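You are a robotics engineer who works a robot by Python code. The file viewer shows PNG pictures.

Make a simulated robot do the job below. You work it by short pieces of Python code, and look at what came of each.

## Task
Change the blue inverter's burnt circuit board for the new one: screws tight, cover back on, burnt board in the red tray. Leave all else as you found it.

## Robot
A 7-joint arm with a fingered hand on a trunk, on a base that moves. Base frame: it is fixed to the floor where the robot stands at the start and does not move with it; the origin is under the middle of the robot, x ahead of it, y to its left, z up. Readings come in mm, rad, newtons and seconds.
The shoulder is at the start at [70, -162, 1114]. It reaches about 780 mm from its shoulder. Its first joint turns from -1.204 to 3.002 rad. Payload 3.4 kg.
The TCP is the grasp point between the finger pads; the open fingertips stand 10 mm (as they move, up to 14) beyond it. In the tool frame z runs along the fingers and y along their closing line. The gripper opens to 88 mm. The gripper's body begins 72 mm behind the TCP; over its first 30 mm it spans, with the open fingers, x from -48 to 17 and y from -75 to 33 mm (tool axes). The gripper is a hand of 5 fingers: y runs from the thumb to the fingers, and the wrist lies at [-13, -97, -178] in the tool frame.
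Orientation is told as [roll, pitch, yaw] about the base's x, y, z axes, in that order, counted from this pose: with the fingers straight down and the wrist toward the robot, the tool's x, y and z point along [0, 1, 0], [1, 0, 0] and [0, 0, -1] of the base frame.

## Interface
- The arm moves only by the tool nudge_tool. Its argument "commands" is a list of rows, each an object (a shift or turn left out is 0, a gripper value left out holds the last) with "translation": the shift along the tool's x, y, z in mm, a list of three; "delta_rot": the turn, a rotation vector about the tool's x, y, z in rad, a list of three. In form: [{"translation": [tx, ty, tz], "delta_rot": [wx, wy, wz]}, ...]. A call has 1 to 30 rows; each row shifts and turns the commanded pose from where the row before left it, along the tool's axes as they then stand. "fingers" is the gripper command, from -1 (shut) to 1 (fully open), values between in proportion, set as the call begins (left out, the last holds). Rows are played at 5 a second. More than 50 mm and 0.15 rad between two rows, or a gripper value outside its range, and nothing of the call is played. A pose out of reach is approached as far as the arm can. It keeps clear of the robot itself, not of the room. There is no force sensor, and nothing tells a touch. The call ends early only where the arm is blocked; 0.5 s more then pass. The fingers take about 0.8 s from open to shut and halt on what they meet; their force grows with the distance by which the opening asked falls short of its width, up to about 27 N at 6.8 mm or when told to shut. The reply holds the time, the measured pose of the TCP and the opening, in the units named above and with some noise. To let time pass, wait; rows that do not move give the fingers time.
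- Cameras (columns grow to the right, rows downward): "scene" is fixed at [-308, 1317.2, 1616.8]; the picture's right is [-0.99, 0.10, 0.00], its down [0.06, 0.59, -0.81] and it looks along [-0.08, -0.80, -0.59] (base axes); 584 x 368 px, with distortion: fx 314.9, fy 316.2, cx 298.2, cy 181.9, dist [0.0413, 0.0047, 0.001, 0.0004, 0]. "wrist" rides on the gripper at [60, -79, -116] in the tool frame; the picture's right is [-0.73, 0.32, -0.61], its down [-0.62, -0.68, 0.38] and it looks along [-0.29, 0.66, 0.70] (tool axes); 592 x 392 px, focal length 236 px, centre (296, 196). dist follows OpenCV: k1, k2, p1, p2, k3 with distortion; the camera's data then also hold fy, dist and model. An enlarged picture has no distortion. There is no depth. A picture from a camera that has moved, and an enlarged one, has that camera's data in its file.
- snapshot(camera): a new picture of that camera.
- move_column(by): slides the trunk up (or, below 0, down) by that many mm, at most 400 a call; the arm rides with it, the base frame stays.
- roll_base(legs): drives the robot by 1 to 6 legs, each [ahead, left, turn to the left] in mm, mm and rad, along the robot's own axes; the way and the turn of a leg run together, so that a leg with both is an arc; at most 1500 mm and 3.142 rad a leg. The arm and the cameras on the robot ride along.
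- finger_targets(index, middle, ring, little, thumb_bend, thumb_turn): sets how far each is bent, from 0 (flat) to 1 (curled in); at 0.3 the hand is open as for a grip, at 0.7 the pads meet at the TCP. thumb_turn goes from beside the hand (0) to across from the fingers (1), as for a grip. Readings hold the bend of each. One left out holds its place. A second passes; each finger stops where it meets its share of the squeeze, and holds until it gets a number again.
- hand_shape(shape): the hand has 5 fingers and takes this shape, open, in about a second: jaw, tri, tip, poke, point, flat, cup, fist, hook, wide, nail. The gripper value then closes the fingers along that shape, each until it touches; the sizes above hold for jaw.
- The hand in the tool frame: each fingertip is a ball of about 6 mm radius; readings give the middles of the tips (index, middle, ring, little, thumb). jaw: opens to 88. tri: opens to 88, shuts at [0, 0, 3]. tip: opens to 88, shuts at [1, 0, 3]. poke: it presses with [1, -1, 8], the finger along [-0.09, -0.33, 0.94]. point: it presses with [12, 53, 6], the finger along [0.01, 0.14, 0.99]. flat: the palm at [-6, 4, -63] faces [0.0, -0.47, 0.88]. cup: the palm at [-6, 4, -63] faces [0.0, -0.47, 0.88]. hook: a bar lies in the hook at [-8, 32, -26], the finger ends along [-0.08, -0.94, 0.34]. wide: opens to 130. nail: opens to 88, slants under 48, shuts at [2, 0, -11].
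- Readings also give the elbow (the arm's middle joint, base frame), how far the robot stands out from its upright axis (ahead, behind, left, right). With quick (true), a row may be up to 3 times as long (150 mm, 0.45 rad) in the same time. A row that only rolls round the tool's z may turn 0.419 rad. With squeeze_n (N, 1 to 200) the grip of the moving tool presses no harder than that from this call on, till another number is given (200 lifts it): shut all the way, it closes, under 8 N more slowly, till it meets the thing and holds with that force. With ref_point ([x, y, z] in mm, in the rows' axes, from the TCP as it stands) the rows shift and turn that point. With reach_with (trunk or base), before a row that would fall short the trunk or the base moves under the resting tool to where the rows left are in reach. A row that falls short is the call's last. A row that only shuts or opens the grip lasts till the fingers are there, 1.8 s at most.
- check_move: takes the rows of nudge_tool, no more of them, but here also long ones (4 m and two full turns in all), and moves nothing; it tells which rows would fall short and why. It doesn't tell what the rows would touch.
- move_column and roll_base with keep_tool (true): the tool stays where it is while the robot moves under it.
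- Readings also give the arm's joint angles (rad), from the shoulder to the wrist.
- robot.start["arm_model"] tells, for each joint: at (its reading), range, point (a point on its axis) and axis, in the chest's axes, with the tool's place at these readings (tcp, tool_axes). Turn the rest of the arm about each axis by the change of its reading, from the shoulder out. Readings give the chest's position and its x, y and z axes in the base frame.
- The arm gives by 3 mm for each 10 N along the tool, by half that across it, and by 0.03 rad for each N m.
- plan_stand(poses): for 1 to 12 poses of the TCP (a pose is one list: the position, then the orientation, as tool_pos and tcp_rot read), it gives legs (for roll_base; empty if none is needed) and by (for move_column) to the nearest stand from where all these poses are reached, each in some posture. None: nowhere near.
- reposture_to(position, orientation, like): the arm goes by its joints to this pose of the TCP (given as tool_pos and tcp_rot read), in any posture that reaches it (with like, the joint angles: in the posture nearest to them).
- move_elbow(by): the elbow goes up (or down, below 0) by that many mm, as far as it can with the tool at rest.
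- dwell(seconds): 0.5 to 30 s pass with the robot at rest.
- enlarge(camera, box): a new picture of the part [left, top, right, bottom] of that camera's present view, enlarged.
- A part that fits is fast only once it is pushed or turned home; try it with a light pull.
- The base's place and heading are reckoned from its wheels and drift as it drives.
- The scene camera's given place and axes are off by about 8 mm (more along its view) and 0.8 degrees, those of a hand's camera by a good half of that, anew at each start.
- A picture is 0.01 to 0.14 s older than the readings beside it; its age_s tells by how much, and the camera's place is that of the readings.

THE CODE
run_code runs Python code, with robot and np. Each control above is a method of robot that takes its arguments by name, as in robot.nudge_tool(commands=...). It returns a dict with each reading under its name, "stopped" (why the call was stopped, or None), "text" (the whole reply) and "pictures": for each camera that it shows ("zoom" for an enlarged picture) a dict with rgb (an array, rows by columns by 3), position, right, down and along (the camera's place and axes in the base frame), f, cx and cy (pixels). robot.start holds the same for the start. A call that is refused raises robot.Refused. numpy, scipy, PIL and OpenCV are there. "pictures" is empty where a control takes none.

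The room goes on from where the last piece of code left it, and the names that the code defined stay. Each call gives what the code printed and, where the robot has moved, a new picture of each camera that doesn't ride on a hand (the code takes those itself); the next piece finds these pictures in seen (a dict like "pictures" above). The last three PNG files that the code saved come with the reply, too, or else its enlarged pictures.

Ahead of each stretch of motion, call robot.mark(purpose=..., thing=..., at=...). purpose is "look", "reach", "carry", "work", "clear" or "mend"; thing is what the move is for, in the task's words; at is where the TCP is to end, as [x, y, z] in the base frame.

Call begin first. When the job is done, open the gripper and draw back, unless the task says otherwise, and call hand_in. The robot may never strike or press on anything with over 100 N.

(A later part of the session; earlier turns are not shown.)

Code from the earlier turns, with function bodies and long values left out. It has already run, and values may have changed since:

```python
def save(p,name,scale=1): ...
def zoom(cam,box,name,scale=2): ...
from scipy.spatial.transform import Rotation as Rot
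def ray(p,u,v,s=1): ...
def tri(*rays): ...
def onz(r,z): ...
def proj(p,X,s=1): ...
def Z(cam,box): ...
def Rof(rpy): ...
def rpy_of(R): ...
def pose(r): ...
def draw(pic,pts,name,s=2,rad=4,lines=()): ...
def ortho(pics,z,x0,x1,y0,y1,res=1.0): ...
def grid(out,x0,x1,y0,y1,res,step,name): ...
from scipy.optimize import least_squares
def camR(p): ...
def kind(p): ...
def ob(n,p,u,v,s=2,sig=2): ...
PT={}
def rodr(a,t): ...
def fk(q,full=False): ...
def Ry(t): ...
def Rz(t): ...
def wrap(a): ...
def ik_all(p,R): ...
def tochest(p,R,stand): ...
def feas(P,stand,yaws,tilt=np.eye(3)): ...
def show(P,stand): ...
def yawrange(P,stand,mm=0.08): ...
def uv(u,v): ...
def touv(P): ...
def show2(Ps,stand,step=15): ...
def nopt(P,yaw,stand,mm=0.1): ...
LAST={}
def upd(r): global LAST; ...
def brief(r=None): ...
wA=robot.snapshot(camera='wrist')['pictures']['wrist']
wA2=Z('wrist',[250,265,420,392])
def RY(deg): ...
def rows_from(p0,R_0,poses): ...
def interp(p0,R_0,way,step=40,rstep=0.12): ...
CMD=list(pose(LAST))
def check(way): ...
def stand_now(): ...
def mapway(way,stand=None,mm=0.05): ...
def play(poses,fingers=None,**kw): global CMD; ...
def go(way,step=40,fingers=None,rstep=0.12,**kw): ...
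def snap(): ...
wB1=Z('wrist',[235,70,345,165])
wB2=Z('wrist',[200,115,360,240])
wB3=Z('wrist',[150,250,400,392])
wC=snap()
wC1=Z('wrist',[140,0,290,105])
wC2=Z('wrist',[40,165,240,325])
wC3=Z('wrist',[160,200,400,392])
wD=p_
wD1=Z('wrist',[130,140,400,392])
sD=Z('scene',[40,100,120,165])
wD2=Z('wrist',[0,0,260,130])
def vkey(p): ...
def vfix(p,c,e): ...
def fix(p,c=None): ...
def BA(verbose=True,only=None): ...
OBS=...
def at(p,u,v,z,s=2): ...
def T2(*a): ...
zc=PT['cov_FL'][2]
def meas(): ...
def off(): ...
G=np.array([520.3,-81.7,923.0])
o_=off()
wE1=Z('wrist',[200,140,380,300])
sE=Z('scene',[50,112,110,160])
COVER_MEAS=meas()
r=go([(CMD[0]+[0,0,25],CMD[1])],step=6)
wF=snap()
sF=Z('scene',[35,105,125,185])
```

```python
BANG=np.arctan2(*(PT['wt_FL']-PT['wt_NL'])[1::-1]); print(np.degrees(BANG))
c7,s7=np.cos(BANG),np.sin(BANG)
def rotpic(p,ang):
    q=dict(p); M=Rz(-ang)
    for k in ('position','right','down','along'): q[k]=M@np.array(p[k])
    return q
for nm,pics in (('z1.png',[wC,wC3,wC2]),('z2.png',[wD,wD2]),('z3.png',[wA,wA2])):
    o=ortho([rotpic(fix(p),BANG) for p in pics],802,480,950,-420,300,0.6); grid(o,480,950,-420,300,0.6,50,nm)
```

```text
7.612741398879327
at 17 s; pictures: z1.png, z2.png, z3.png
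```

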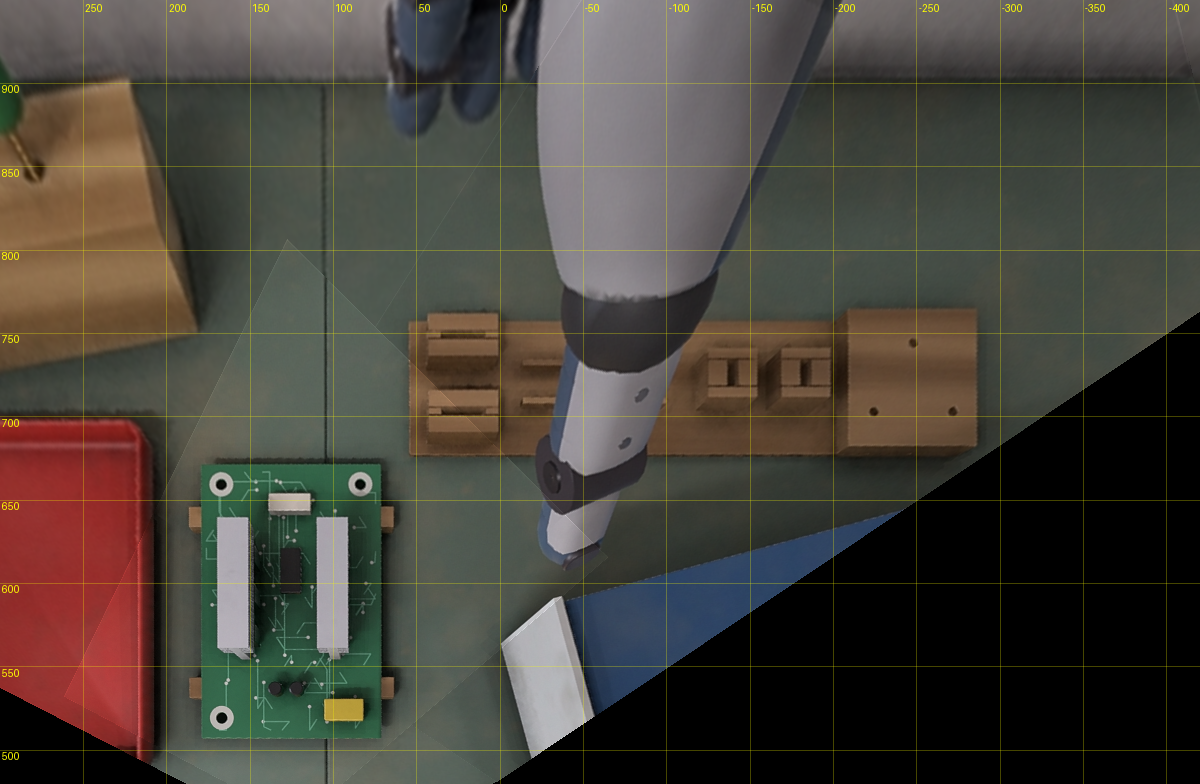

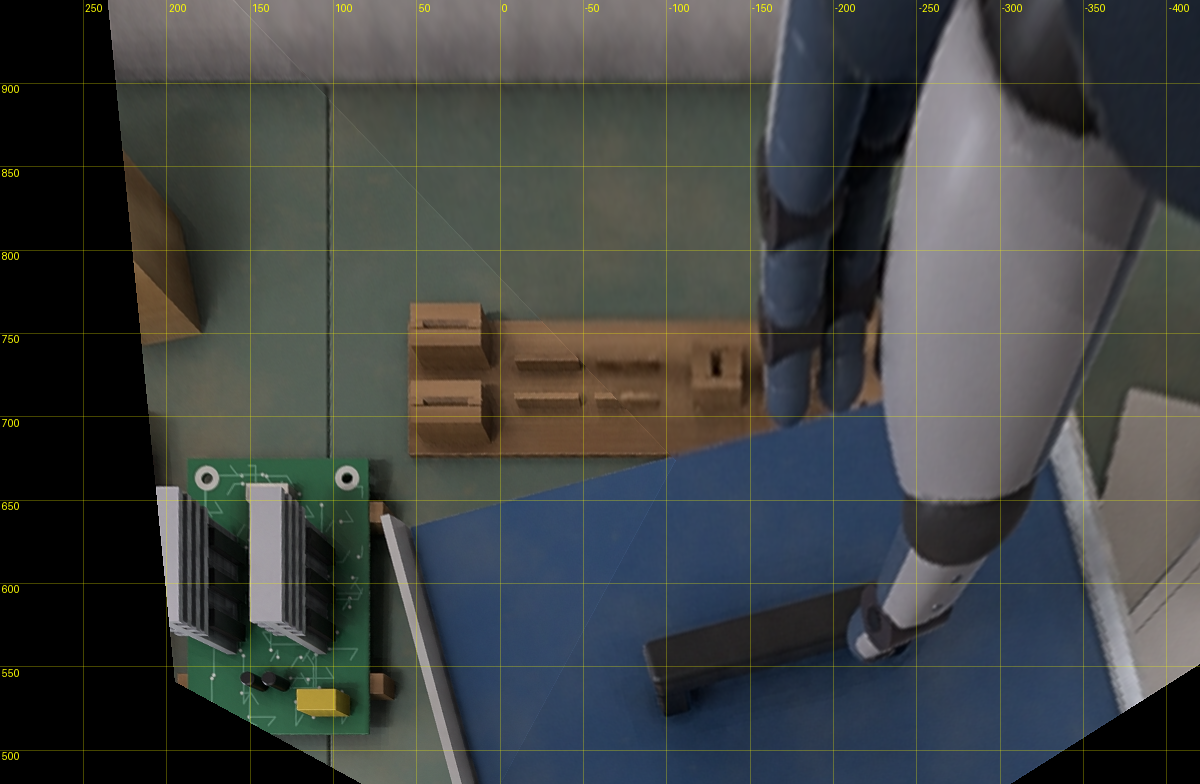

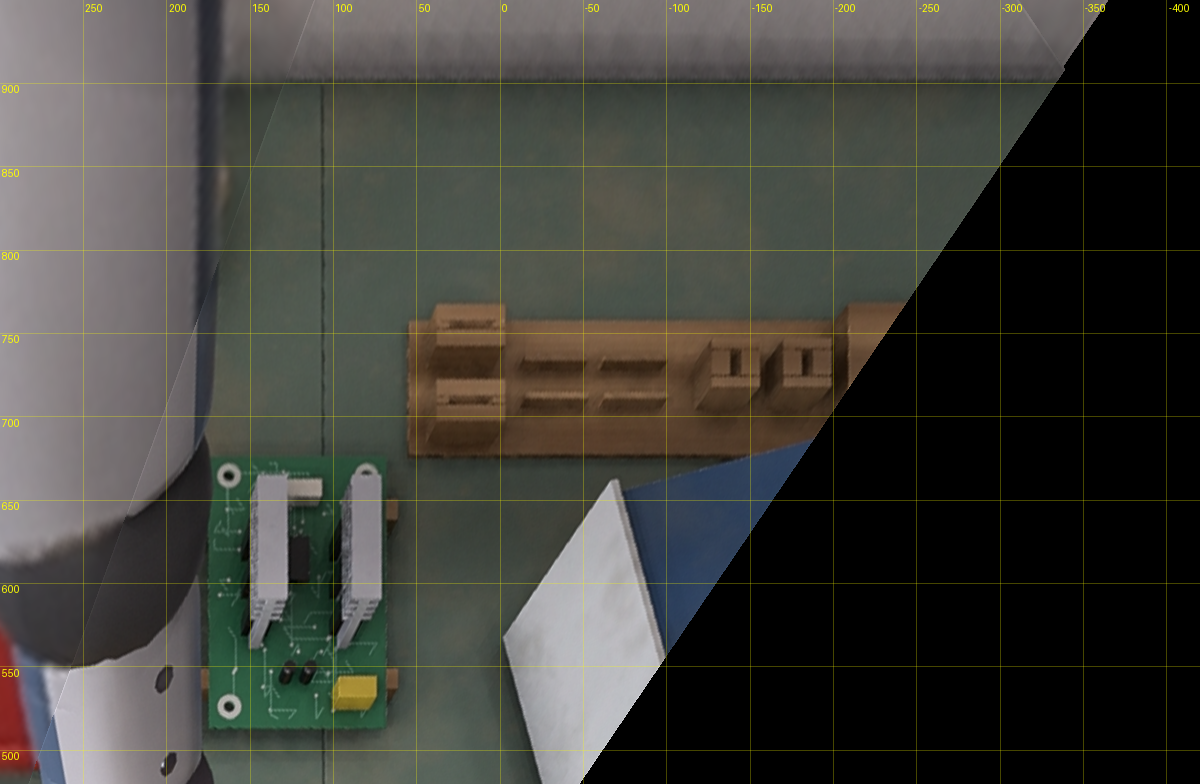

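```python
PK=np.r_[uv(756.5,-64.5),0]
yb=np.degrees(BANG)+0.0
c0=CMD[0].copy()
way=[(np.r_[c0[:2],1032],CMD[1],15),(PK*0.8+np.r_[c0[:2],0]*0.2+[0,0,1032],RY(yb+2),30),(PK+[-2,0,1005],RY(yb),25),(PK+[-2,0,945],RY(yb),20)]
check(way+[(PK+[-2,0,905],RY(yb))])
robot.mark(purpose='carry',thing='cover',at=(PK+[0,0,912]).tolist())
r=go(way)
print(r['fingertips'],touv(meas()[0]))
wG=snap(); save(wG,'z1.png',2)
sG=Z('scene',[0,105,120,205]); save(sG,'z2.png',2)
```

```text
every row is in reach
fingertips at the last pose, as now bent (base frame): [[765.0, 42.0, 900.0], [767.0, 29.0, 901.0], [769.0, 14.0, 904.0], [768.0, 1.0, 914.0], [743.0, 34.0, 902.0]]
t 21.9 pos [757.5, 36.4, 942.1] err [ 1.12  0.11 -2.9 ] [ 0.34  0.05 -0.05] w 4.2 q [1.196, 1.415, -1.791, 1.457, -2.332, 0.6, -1.861] h 1301.4
[[5.1, 8.5, 4.3], [-9.1, 9.5, 4.2], [-22.4, 8.0, 0.1], [-35.1, 4.5, -10.8], [1.2, -12.8, 1.9]] [755.65 -64.27]
at 22 s; pictures: scene, z1.png, z2.png
```

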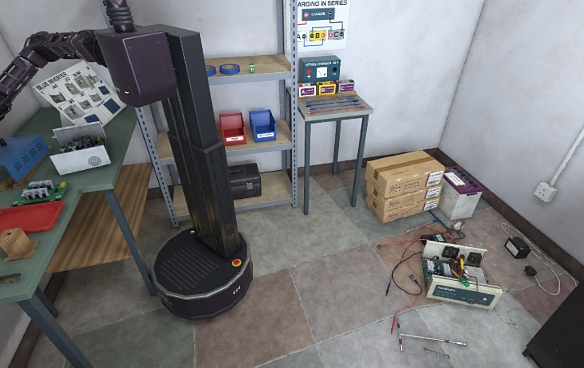

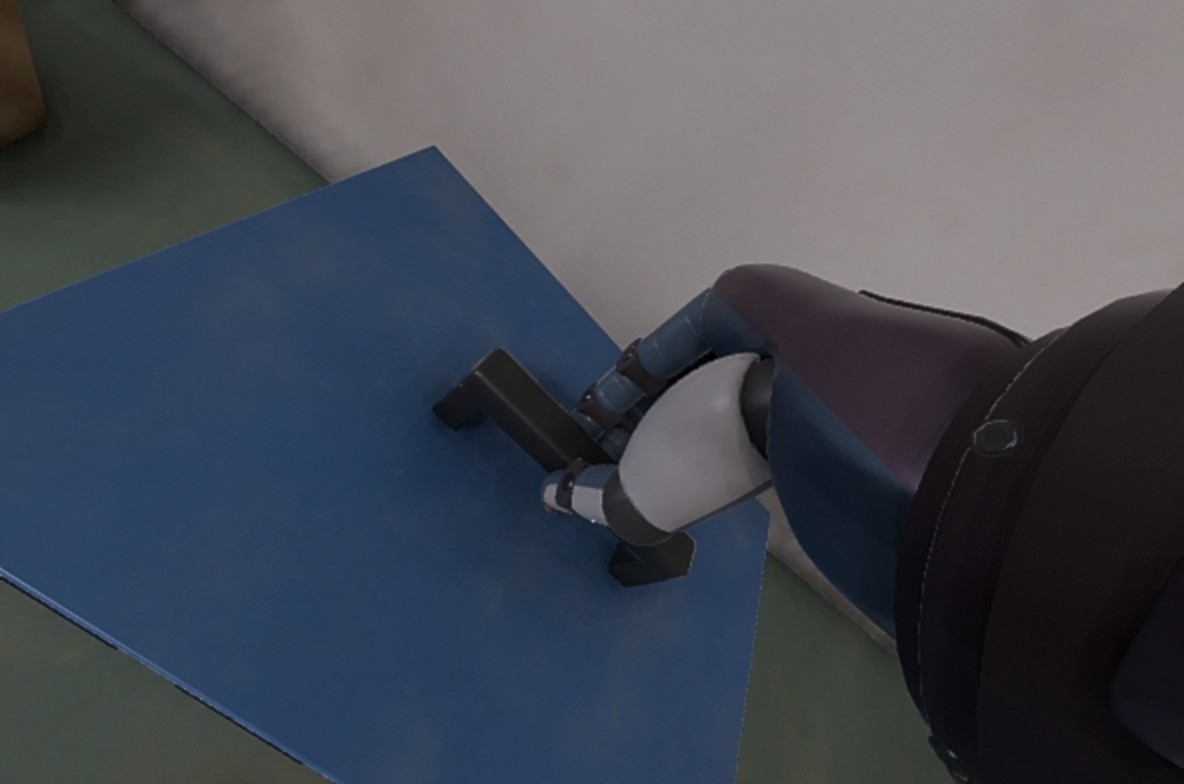

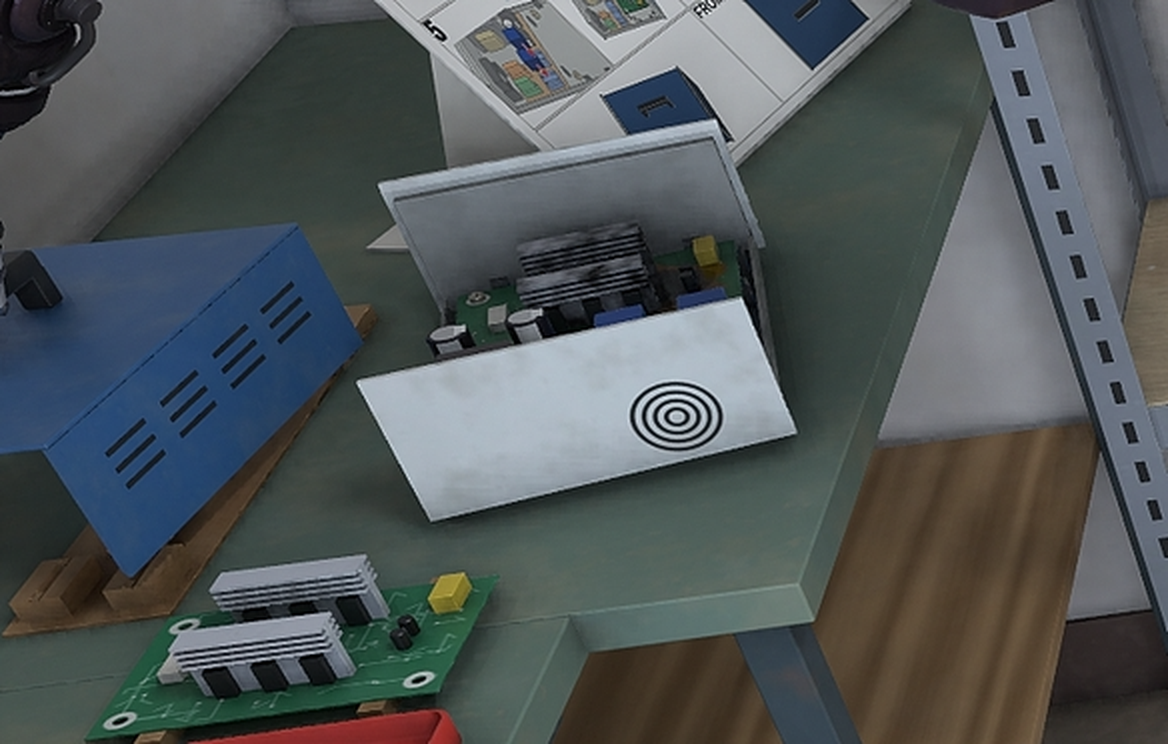

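```python
def fitpose(pts,lines,x0,extra=0,verbose=True):
    """pts: (pic,u,v,fn(e)->local xyz); lines: (pic,u,v,fnA,fnB). x0=[xyz,rotvec,extra...]"""
    fp={id(o[0]):fix(o[0]) for o in list(pts)+list(lines)}
    g=lambda f,e: np.array(f(e) if callable(f) else f,float)
    def res(x):
        Rm=Rot.from_rotvec(x[3:6]).as_matrix(); e=x[6:]; out=[]
        for p,u,v,f in pts: out+=list(proj(fp[id(p)],x[:3]+Rm@g(f,e),2)-[u,v])
        for p,u,v,fa,fb in lines:
            o,d=ray(fp[id(p)],u,v,2); A=x[:3]+Rm@g(fa,e);B=x[:3]+Rm@g(fb,e); n=np.cross(A-o,B-o); n/=np.linalg.norm(n)
            out.append(n@d*p['f']*2)
        return np.array(out)
    s=least_squares(res,np.array(x0,float),x_scale='jac')
    if verbose: print('res',s.fun.round(1))
    return s.x[:3],Rot.from_rotvec(s.x[3:6]).as_matrix(),s.x[6:]
hw,hl=94.2,128.5
pts=[(wG,434,146,(hw,hl,0)),(wG,770,513,(hw,-hl,0)),(sG,47,449,(-hw,hl,0)),(sG,296,225,(-hw,-hl,0)),(sG,131,578,lambda e:(-hw,hl,-e[0])),(sG,364,342,lambda e:(-hw,-hl,-e[0]))]
lines=[(wG,0,312,(hw,hl,0),(-hw,hl,0)),(wG,0,569,(-hw,hl,0),(-hw,-hl,0)),(wG,335,783,(-hw,hl,0),(-hw,-hl,0)),(wG,742,783,(hw,-hl,0),(-hw,-hl,0))]
cp,cR,e=fitpose(pts,lines,[757,35,915,0,0,0.13,85])
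print(cp,touv(cp),np.degrees(Rot.from_matrix(Rz(-BANG)@cR).as_rotvec()),e)
for s in [(-1,1),(-1,-1),(1,1),(1,-1)]:
    P=cp+cR@[s[0]*hw,s[1]*hl,-e[0]]; print(s,touv(P),P[2])
```

```text
res [ 0.2  0.8  2.2 -0.5 -1.6 -1.   0.7 -2.6  0.7  0.4 -1.2 -0.3  0.8 -1.3  0.2 -5.3]
[758.09  32.67 912.95] [755.73 -68.05] [ 1.63  2.15 -5.96] [82.12]
(-1, 1) [672.57  71.93] 837.9941559394503
(-1, -1) [ 645.74 -183.57] 831.1941264972746
(1, 1) [859.82  52.46] 830.6575407894034
(1, -1) [ 832.99 -203.05] 823.8575113472277
at 22 s; pictures: none, as the robot has not moved
```

```python
def cmd_for(objp,objR,tp,tR):
    """command pose that takes the held object from (objp,objR) to (tp,tR), keeping the present command offset"""
    dR=tR@objR.T; mp,mR=meas(); p1=tp+dR@(mp-objp)
    return p1-(mp-CMD[0]),dR@CMD[1]
tp=np.r_[uv(755,-67),800+82.1]
p1,R1=cmd_for(cp,cR,tp,Rz(BANG)); print(p1,np.degrees(rpy_of(R1)))
r=go([(p1+[0,0,22],R1,10),(p1+[0,0,5],R1,9)],rstep=0.04)
sH=Z('scene',[0,125,80,195]); save(sH,'z2.png',2)
wH=snap(); save(wH,'z1.png',2)
```

```text
[753.9   37.76 914.  ] [-1.74 -2.06 13.61]
t 23.5 pos [755.1, 39.3, 920.5] err [1.2  1.54 1.5 ] [ 0.26  0.   -0.31] w 1.2 q [1.155, 1.374, -1.848, 1.412, -2.485, 0.489, -1.777] h 1303.4
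at 23 s; pictures: scene, z2.png, z1.png
```

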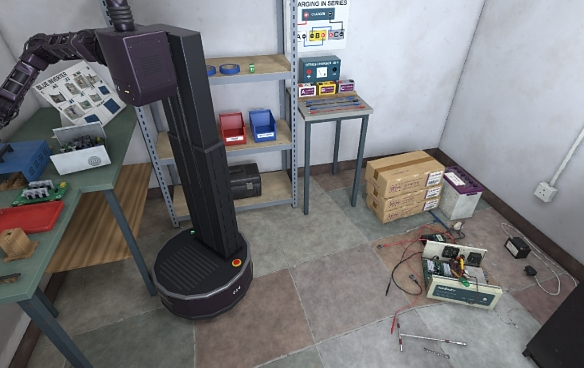

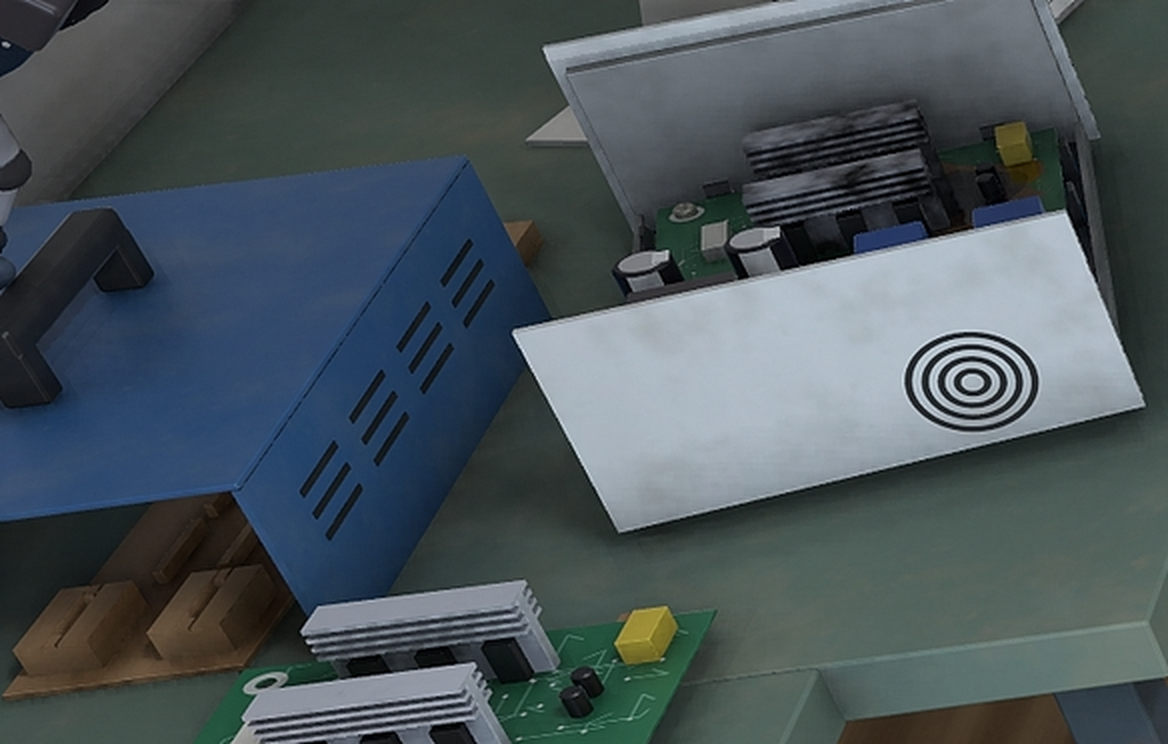

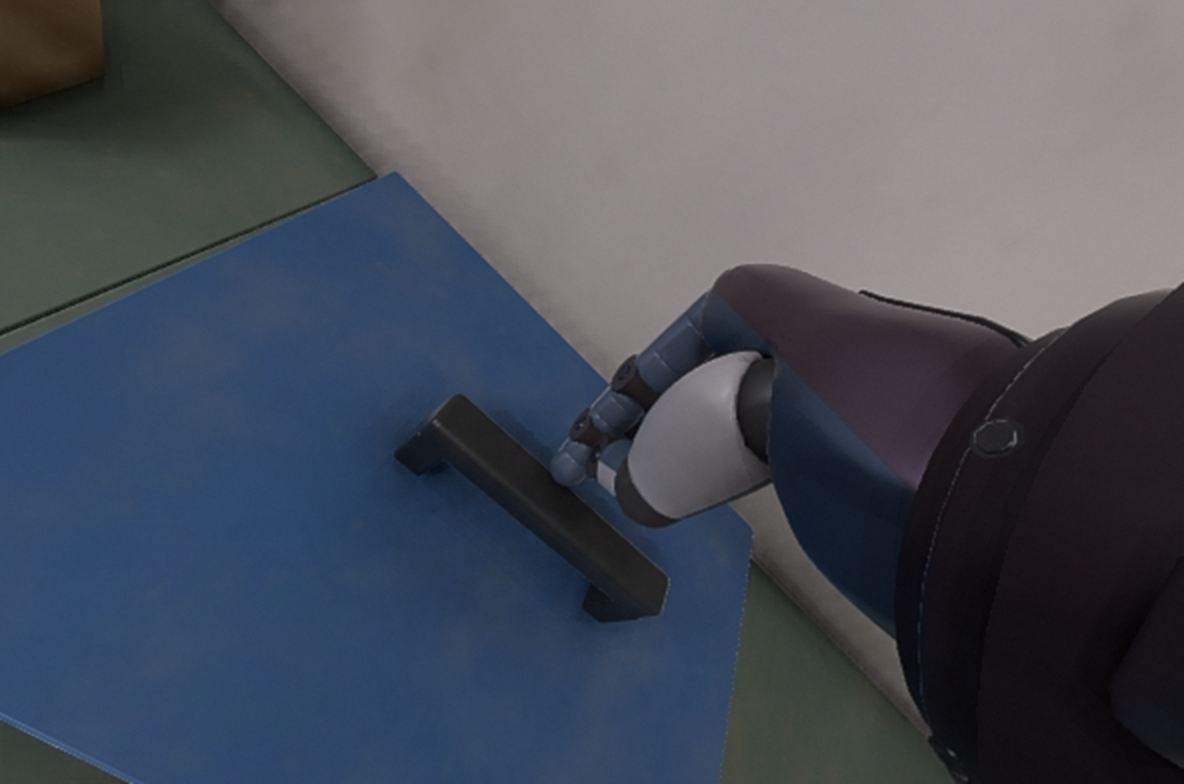

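```python
print(LAST['text'])
pts=[(wH,395,171,(hw,hl,0)),(wH,753,531,(hw,-hl,0)),(sH,235,487,(-hw,hl,0)),(sH,465,156,(-hw,-hl,0))]
lines=[(wH,0,353,(hw,hl,0),(-hw,hl,0)),(wH,0,713,(-hw,hl,0),(-hw,-hl,0)),(wH,142,783,(-hw,hl,0),(-hw,-hl,0)),(wH,720,783,(hw,-hl,0),(-hw,-hl,0)),(sH,0,521,(hw,hl,0),(-hw,hl,0)),(sH,0,208,(hw,-hl,0),(-hw,-hl,0))]
cp,cR,e=fitpose(pts,lines,[757,35,885,0,0,0.13])
print(cp,touv(cp),np.degrees(Rot.from_matrix(Rz(-BANG)@cR).as_rotvec()))
for s in [(-1,1),(-1,-1),(1,1),(1,-1)]:
    P=cp+cR@[s[0]*hw,s[1]*hl,-82]; print(s,touv(P),P[2])
sI=Z('scene',[0,140,80,215]); draw(fix(sI),[PT[k] for k in ('nb_hFL','nb_hFR','nb_hNL','nb_cNR','nb_cFR','wt_FL','wt_NL','sh1','sh2','sh3')],'z1.png')
```

```text
time_s: 23.5
tool_pos: [755.1, 39.3, 920.5]
tcp_rot: [-0.026, -0.037, 0.232]
width: 1.2
shape: jaw
bend: [0.75, 0.69, 0.72, 0.72, 0.7, 1.0]
fingertips: [[3.8, -6.6, -0.7], [-10.3, 7.3, 2.6], [-22.8, 2.6, -1.3], [-35.1, 4.5, -10.8], [-3.6, 4.3, -3.1]]
joint angles: [1.155, 1.374, -1.848, 1.412, -2.485, 0.489, -1.777]
elbow: [496.5, -122.7, 1258.6]
joints allow a turn about the tool's z of: [1.92, -0.175]
trunk travel left (down, up): [-787.0, 153.0]
robot x, y, heading: [64.1, 90.1, 0.804]
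stands out: [476.0, 261.0, 261.0, 582.0]
chest position: [70.3, 90.7, 1303.4]
chest axes: [[0.6953, 0.7187, 0.0002], [-0.7187, 0.6953, 0.0019], [0.0012, -0.0015, 1.0]]
res [ 1.5  0.9  0.5 -2.4 -1.3  1.5 -0.5 -0.4  1.  -1.7 -2.  -1.5  1.2 -0.7]
[743.85  32.13 881.67] [741.55 -66.7 ] [-0.23  0.01  1.63]
(-1, 1) [643.72  58.74] 799.1810798065914
(-1, -1) [ 651.02 -198.15] 800.2094679305698
(1, 1) [832.04  64.1 ] 799.1252984376969
(1, -1) [ 839.35 -192.79] 800.1536865616753
at 23 s; pictures: z1.png
```

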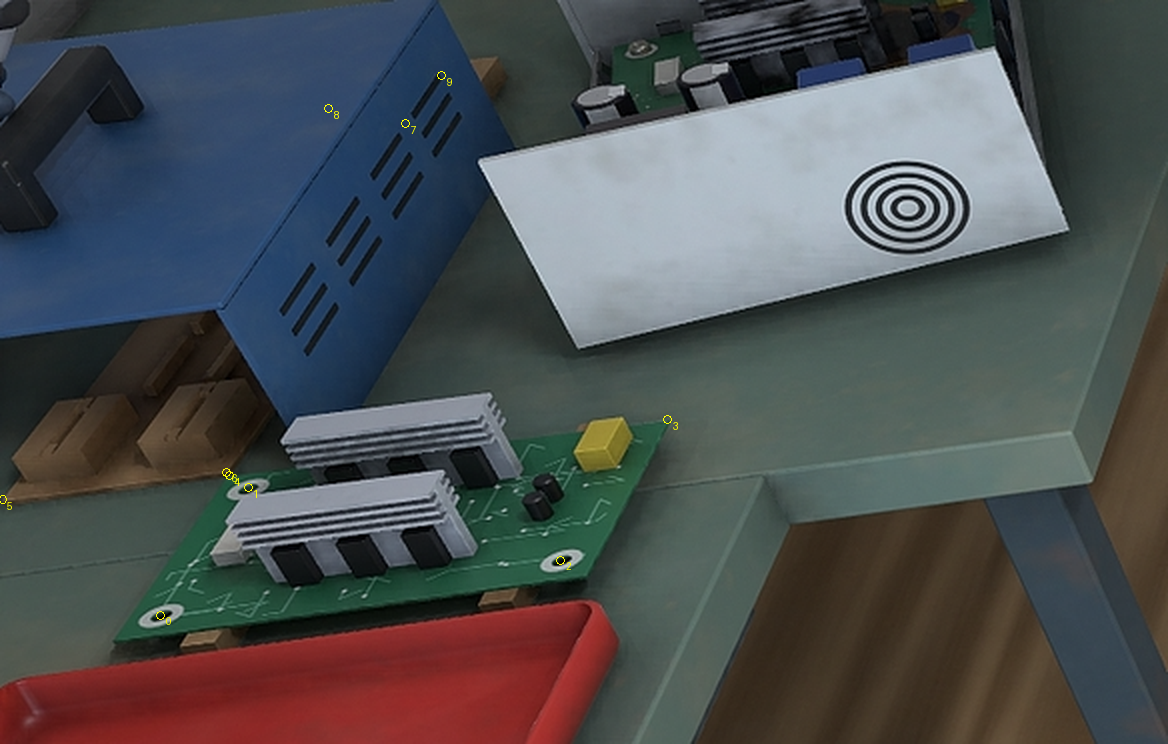

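```python
COVER_PARK=(cp.copy(),cR.copy())
ra=np.arctan2(*(PT['rk_o']-PT['rk_g'])[1::-1])-np.pi/2; print('rack yaw',np.degrees(ra))
def rel(P,o): return Rz(-ra)@(P-np.r_[o[:2],0])
for n,a,b in [('tab TL',(wB1,322,627),(wC1,277,222)),('tab TR',(wB1,346,658),(wC1,310,255)),('tab BR',(wB1,329,677),(wC1,302,295)),('tab base R',(wB1,397,620),(wC1,378,239)),('body BL',(wB1,331,515),(wC1,275,97)),('body BR',(wB1,460,664),(wC1,440,277))]:
    X,e=T2(a,b); print(n,rel(X,PT['rk_o']),e)
def onaxis(p,u,v,o):
    oo,d=ray(fix(p),u,v,2); t=np.linalg.lstsq(d[:2,None],(o-oo)[:2],rcond=None)[0][0]; X=oo+d*t; return X,X[:2]-o[:2]
print('orange top',onaxis(wB1,799,186,PT['rk_o']))
print('green top',T2((wC1,977,181),(wB2,957,218)),onaxis(wC1,977,181,PT['rk_g']))
# silhouette of the green handle
def radial(p,u,v,o,ax=np.array([0,0,1.])):
    oo,d=ray(fix(p),u,v,2); n=np.cross(ax,d); n/=np.linalg.norm(n)
    t=np.linalg.lstsq(np.array([ax,-d]).T,oo-o,rcond=None)[0]
    return round(float(n@(oo-o)),1),round(float((o+ax*t[0])[2]),1)
for uvp in [(915,140),(858,188),(810,290),(758,392),(735,465),(712,532),(675,588),(1030,240),(1006,332),(950,420),(892,514),(850,560),(810,603),(783,660),(692,658),(712,670),(668,715),(690,730)]:
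    print(uvp,radial(wC1,*uvp,PT['rk_g']))
for uvp in [(362,320),(397,335),(342,390),(378,400)]: print('o',uvp,radial(wC1,*uvp,PT['rk_o']))
for uvp in [(650,130),(750,74),(902,250),(815,335)]: print(rel(at(wB1,*uvp,onaxis(wB1,799,186,PT['rk_o'])[0][2]-2),PT['rk_o']))
sJ=Z('scene',[50,125,110,160]); save(sJ,'z1.png',2)
```

```text
rack yaw 18.83256949915477
tab TL [-30.96   3.58 912.29] [0.1, 0.1]
tab TR [-31.65  -3.65 912.59] [0.5, 0.5]
tab BR [-30.56  -3.68 904.35] [0.2, 0.2]
tab base R [-15.53  -4.19 913.53] [0.2, 0.2]
body BL [-18.53  17.68 921.34] [0.1, 0.1]
body BR [-18.42 -18.48 920.27] [0.2, 0.2]
orange top (array([ 710.79,  419.23, 1025.47]), array([ 0.25, -0.56]))
green top (array([742.  , 344.73, 994.84]), [0.2, 0.2]) (array([736.92, 340.81, 997.89]), array([-1.04,  1.38]))
(915, 140) (12.4, 996.3)
(858, 188) (16.5, 984.4)
(810, 290) (15.8, 965.3)
(758, 392) (15.6, 943.9)
(735, 465) (13.3, 928.9)
(712, 532) (11.4, 914.0)
(675, 588) (12.5, 898.3)
(1030, 240) (-9.5, 996.7)
(1006, 332) (-13.8, 982.4)
(950, 420) (-13.8, 963.4)
(892, 514) (-13.9, 941.4)
(850, 560) (-12.0, 927.8)
(810, 603) (-9.9, 914.4)
(783, 660) (-11.2, 899.6)
(692, 658) (3.6, 886.2)
(712, 670) (-0.8, 886.7)
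(668, 715) (2.2, 870.2)
(690, 730) (-2.9, 870.3)
o (362, 320) (3.0, 886.4)
o (397, 335) (-3.2, 887.4)
o (342, 390) (2.7, 869.8)
o (378, 400) (-3.7, 871.9)
[ -21.53   18.88 1023.47]
[  15.18   18.55 1023.47]
[  18.19  -18.4  1023.47]
[ -22.26  -19.59 1023.47]
at 23 s; pictures: z1.png
```

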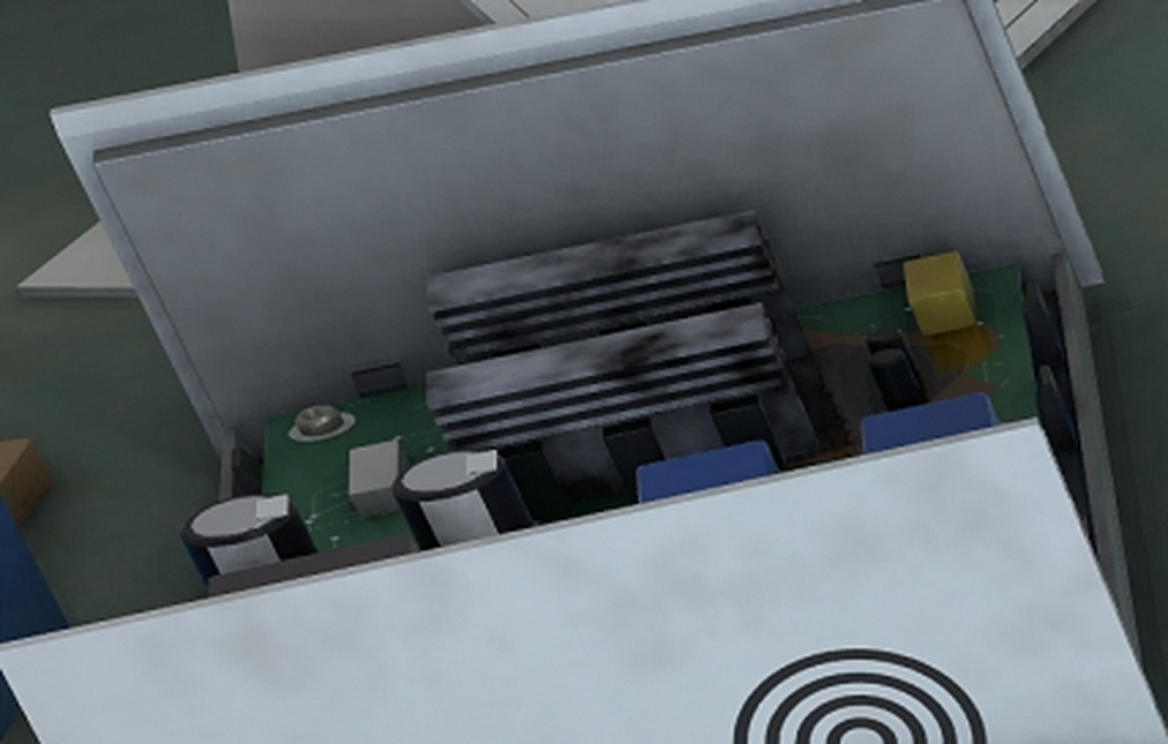

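```python
def intool(pic,u,v,ps,x=0):
    o,d=ray(fix(pic),u,v,2); o=ps[1].T@(o-ps[0]); d=ps[1].T@d; return (o+d*(x-o[0])/d[0]).round(1)
psD=(np.array([532.9,-91.8,965.7]),RY(22.5))
print('opening 54')
for n,uvp,x in [('thumb tip',(553,259),0),('thumb IP',(550,222),6),('thumb MCP',(520,150),0),('thumb base',(440,75),0),('thenar in1',(412,92),0),('thenar in2',(440,130),0),('thenar in3',(490,152),0),('index tip',(360,303),5),('index DIP',(333,280),12),('index PIP',(305,233),12),('index MCP',(302,130),8),('palm1',(345,140),10),('palm2',(385,125),10),('palm3',(410,85),10)]:
    print(n,intool(sD,*uvp,psD,x))
print('opening 10')
for n,uvp,x in [('thumb tip',(565,330),0),('thumb IP',(572,282),6),('thumb MCP',(565,180),0),('thumb base',(490,75),0),('thenar in1',(445,97),0),('thenar in2',(470,145),0),('thenar in3',(525,185),0),('index DIP',(433,335),12),('index PIP',(376,279),12),('index MCP',(302,152),8)]:
    print(n,intool(sE,*uvp,COVER_MEAS,x))
```

```text
opening 54
thumb tip [  0.  -31.3   3.9]
thumb IP [  6.  -36.3 -13.1]
thumb MCP [  0.  -36.  -40.5]
thumb base [  0.  -21.8 -73.7]
thenar in1 [  0.  -11.1 -69.2]
thenar in2 [  0.  -14.3 -53.3]
thenar in3 [  0.  -26.6 -41.7]
index tip [ 5.  33.2  4.9]
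index DIP [12.  36.7 -8.6]
index PIP [ 12.   38.3 -28.2]
index MCP [  8.   25.4 -65. ]
palm1 [ 10.   13.8 -59.3]
palm2 [ 10.   -0.1 -62.3]
palm3 [ 10.  -12.9 -75.4]
opening 10
thumb tip [  0.  -13.6   4.2]
thumb IP [  6.  -20.9 -12.1]
thumb MCP [  0.  -28.7 -39.7]
thumb base [  0.  -22.1 -73.5]
thenar in1 [  0.   -9.8 -69.6]
thenar in2 [  0.  -10.6 -54.7]
thenar in3 [  0.  -19.1 -40.4]
index DIP [12.  15.4 -7.1]
index PIP [ 12.   22.3 -26.4]
index MCP [  8.   26.2 -64.5]
at 23 s; pictures: none, as the robot has not moved
```

```python
robot.mark(purpose='clear',thing='cover',at=[755,45,950])
r=go([(CMD[0]+[0,6,30],RY(13))],step=30)
robot.mark(purpose='reach',thing='green screwdriver',at=[738,340,940])
way=[((740,130,1010),RY(16)),((722,255,1035),RY(19))]
check(way+[((738,340,1025),RY(19)),((738,340,940),RY(19)),((738,340,1030),RY(19))])
r=go(way,step=45,fingers=0.35)
wJ=snap(); save(wJ,'w.png',2)
wJ1=Z('wrist',[170,130,320,260]); save(wJ1,'z1.png',2)
```

```text
t 25.1 pos [755.0, 42.7, 949.4] err [ 1.1  -1.06  0.4 ] [-0.08  0.1   0.29] w 0.0 q [1.246, 1.424, -1.834, 1.461, -2.276, 0.55, -1.991] h 1303.5
every row is in reach
fingertips at the last pose, as now bent (base frame): [[734.0, 343.0, 1028.0], [748.0, 332.0, 1024.0], [748.0, 319.0, 1029.0], [754.0, 307.0, 1039.0], [742.0, 338.0, 1030.0]]
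t 27.0 pos [723.4, 254.6, 1037.1] err [ 1.4 -0.4  2.1] [0.07 0.33 0.19] w 59.0 q [1.477, 1.059, -1.735, 1.546, -2.231, 1.014, -1.927] h 1302.3
at 27 s; pictures: scene, w.png, z1.png
```

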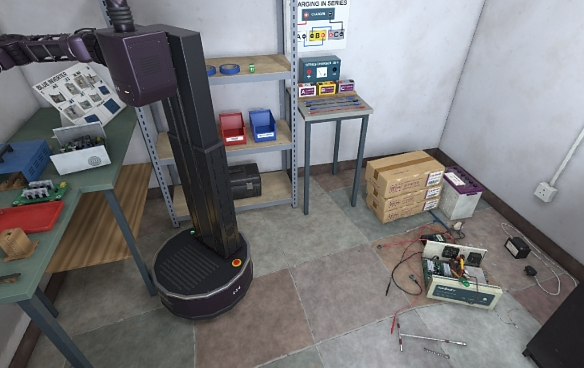

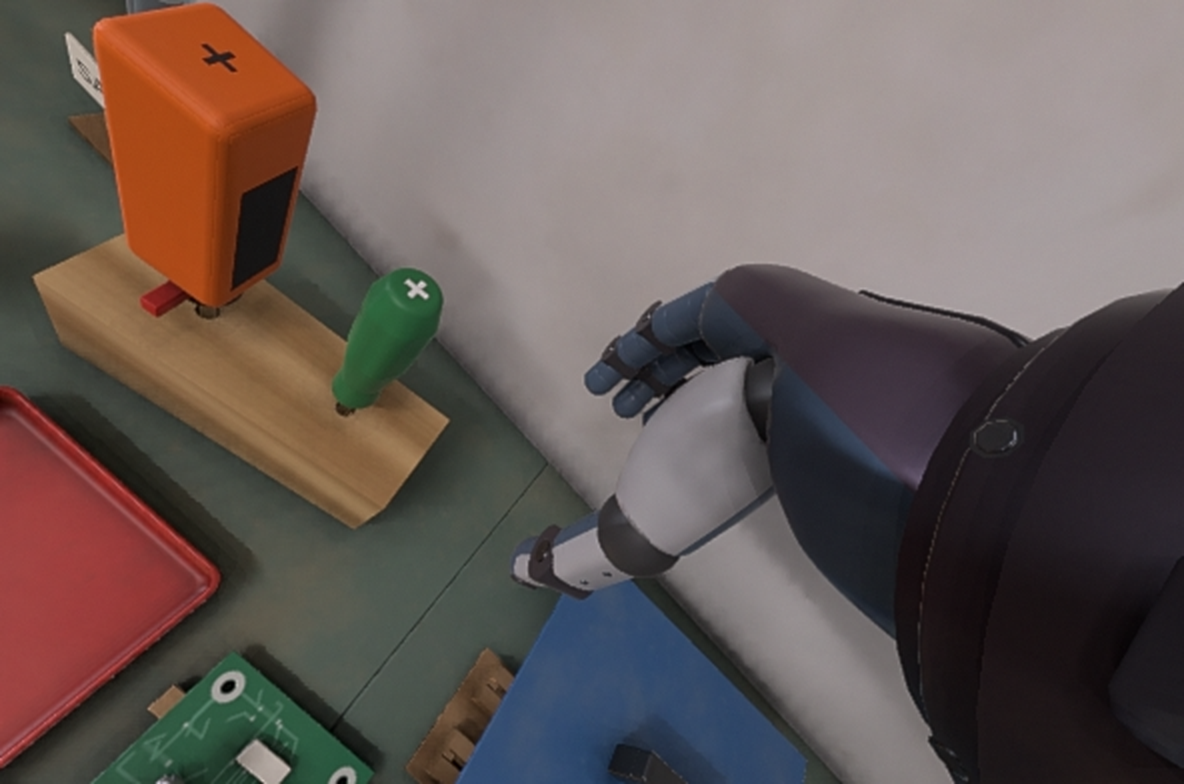

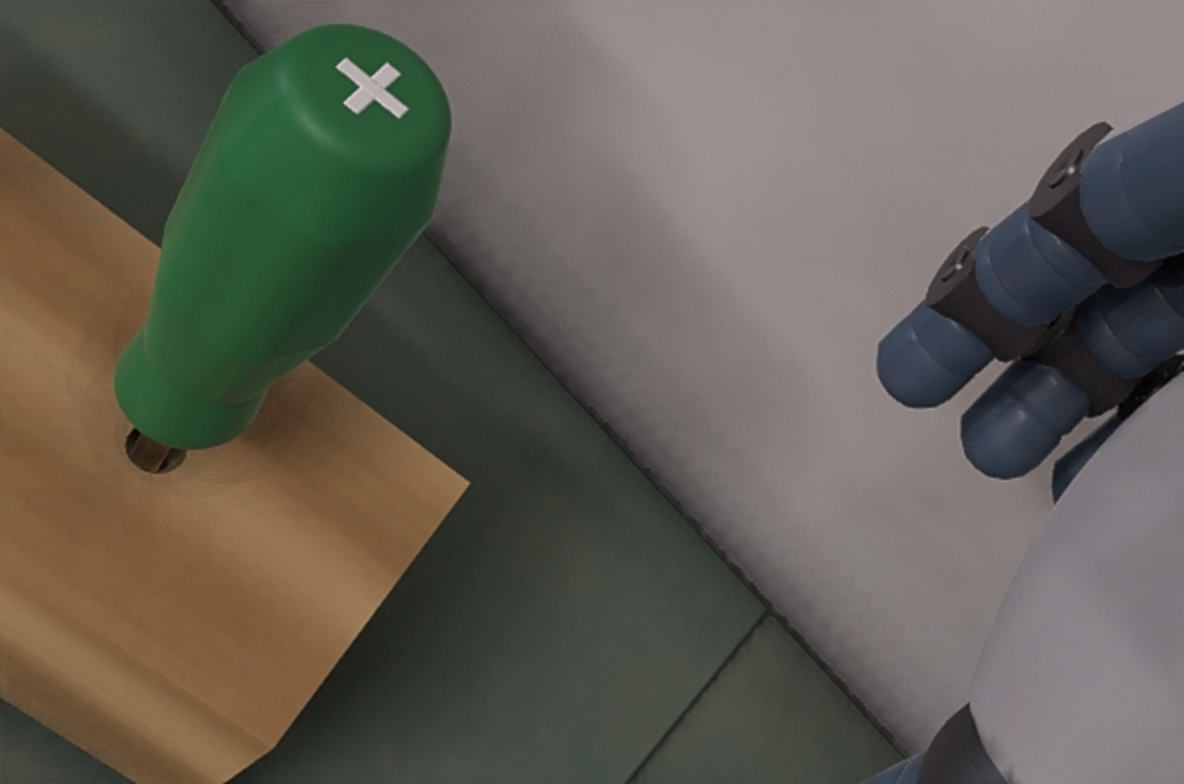

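```python
for n,a in [('g_top',(wJ1,372,88)),('g_top',(wC1,977,181)),('rk_g',(wJ1,155,449)),('rk_FR',(wJ1,471,483)),('o_top',(wJ,219,58)),('o_top',(wB1,799,186)),('nb_hFL',(wJ,228,686)),('nb_cFL',(wJ,234,652)),('rk_bNR',(wJ,357,528)),('wt_FL',(wJ,486,649))]: ob(n,*a)
BA(False,only=['g_','rk_','o_','nb_h'])
gt=PT['g_top']; gax=gt-PT['rk_g']; gax/=np.linalg.norm(gax); print(gax)
for p_,uvp in [(wJ1,(238,72)),(wJ1,(433,215)),(wJ1,(166,228)),(wJ1,(336,340)),(wJ1,(117,370)),(wJ1,(252,422)),(wC1,(858,188)),(wC1,(1006,332)),(wC1,(758,392)),(wC1,(892,514)),(wC1,(675,588)),(wC1,(783,660))]: print(uvp,radial(p_,*uvp,PT['rk_g'],gax))
a=at(wJ1,341,63,gt[2]);b=at(wJ1,404,113,gt[2]); print('cross',np.degrees(np.arctan2(*(a-b)[1::-1])))
```

```text
scene [ 2.38  0.74 24.58] [-0.25  0.68  0.12] wrist [ 3.8   4.97 -5.57] [-0.26 -0.46 -0.04] sd [0.9  0.92 2.03] [0.12 0.15 0.12]
g_top [738.53 342.07 996.49] [0.2, 0.2]
nb_hFL [626.63 250.34 811.77] [0.2, 0.7, 0.3, 0.2, 0.6, 0.5, 0.5]
nb_hFR [637.32 169.76 811.88] [0.7, 0.8, 0.2, 0.4]
nb_hNL [491.94 232.06 812.06] [0.3, 0.3, 0.6, 0.1, 0.5]
o_top [ 709.55  418.56 1025.53] [0.3, 0.2]
rk_FL [726.12 479.94 870.47] [0.3, 0.2]
rk_FR [787.63 300.58 869.18] [0.2, 0.6, 0.0]
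rk_bNR [721.78 278.39 800.97] [0.8, 0.6, 0.4, 0.3, 0.5]
rk_g [736.69 338.84 870.85] [0.4, 0.4, 0.5, 0.3]
rk_o [709.88 419.42 870.51] [0.2, 0.4, 1.0]
[0.01 0.03 1.  ]
(238, 72) (15.0, 987.3)
(433, 215) (-15.6, 981.5)
(166, 228) (14.7, 945.3)
(336, 340) (-15.0, 939.3)
(117, 370) (12.0, 895.5)
(252, 422) (-11.6, 899.8)
(858, 188) (15.1, 983.2)
(1006, 332) (-15.4, 980.9)
(758, 392) (14.6, 943.1)
(892, 514) (-14.9, 940.2)
(675, 588) (12.0, 898.2)
(783, 660) (-11.6, 899.1)
cross 110.35005696319423
at 27 s; pictures: none, as the robot has not moved
```

```python
G=np.array([737.2,343.0,941.0]); o_=np.array([1.4,-0.3,1.8])
robot.mark(purpose='reach',thing='green screwdriver',at=G.tolist())
r=go([(G-o_+[0,-8,85],RY(20),40),(G-o_+[0,0,70],RY(20),20),(G-o_+[0,0,22],RY(20),18)])
wK=snap(); wK1=Z('wrist',[200,130,400,330]); save(wK1,'z1.png',2)
draw(fix(wK1),[gt,gt-gax*14,gt-gax*55,gt-gax*99,PT['rk_g']],'z1.png')
```

```text
t 28.8 pos [736.6, 343.3, 959.2] err [ 0.8  0.  -2. ] [-0.06  0.16  0.23] w 59.0 q [1.335, 0.691, -1.765, 1.054, -2.21, 0.826, -1.95] h 1302.5
at 29 s; pictures: scene, z1.png
```

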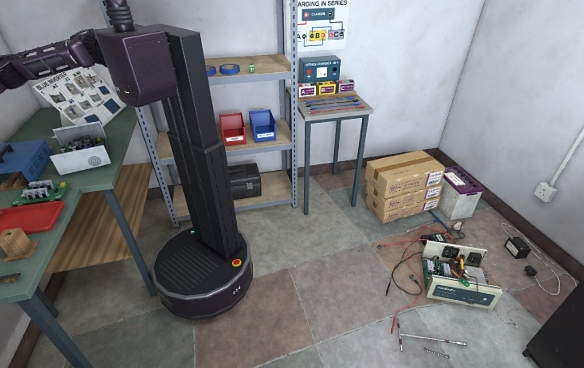

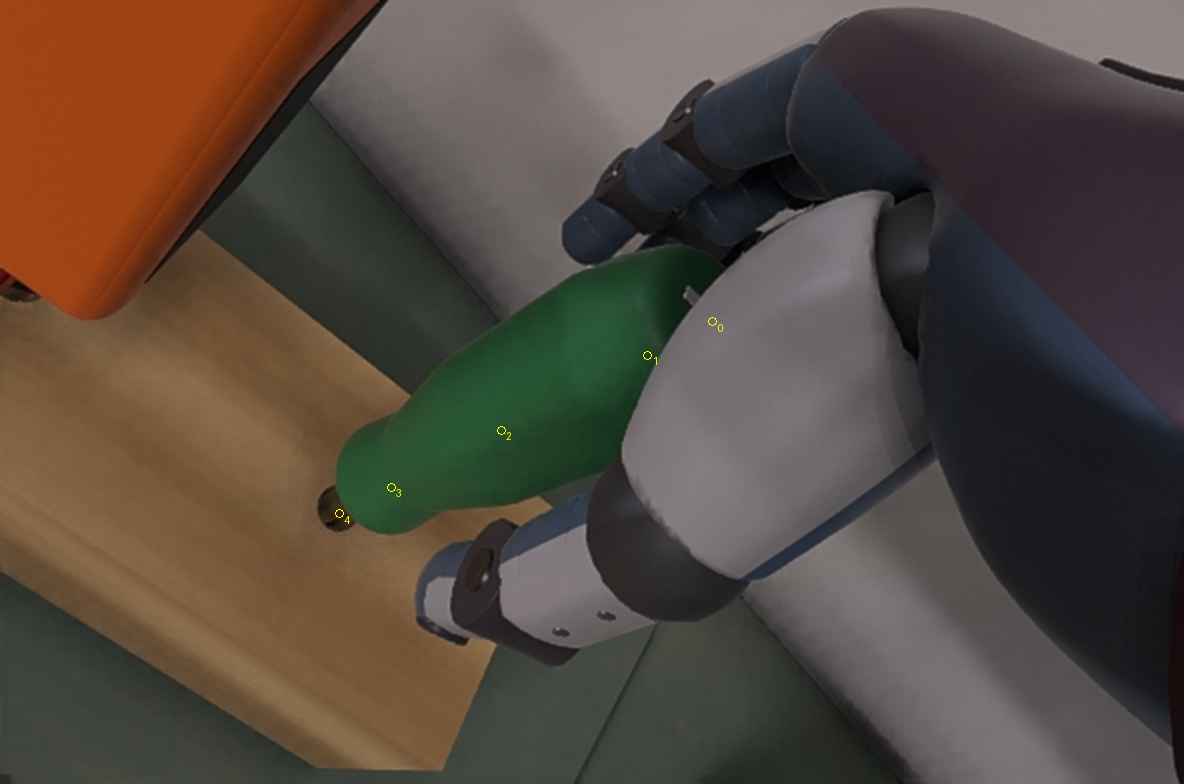

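```python
r=go([(np.array([736.6,343.5,942.5]),RY(20),7)])
wL0=Z('wrist',[200,130,400,330]); save(wL0,'z1.png',2)
r=play([tuple(CMD)],fingers=-1)
print(r['bend'],r['fingertips'])
wL1=Z('wrist',[200,130,400,330]); save(wL1,'z2.png',2)
```

```text
t 30.1 pos [736.5, 343.2, 941.9] err [-0.1 -0.3 -0.6] [-0.02  0.05  0.23] w 59.0 q [1.299, 0.665, -1.766, 1.005, -2.222, 0.787, -1.944] h 1302.5
t 32.4 pos [736.4, 343.2, 941.6] err [-0.2 -0.3 -0.9] [-0.06  0.16  0.23] w 17.4 q [1.299, 0.665, -1.766, 1.005, -2.222, 0.787, -1.944] h 1302.5
[0.61, 0.61, 0.68, 0.67, 0.59, 1.0] [[4.2, 16.2, 3.6], [-8.8, 15.3, 3.8], [-23.2, 9.1, 0.0], [-34.4, 10.9, -10.1], [0.9, -16.1, 1.9]]
at 32 s; pictures: scene, z1.png, z2.png
```

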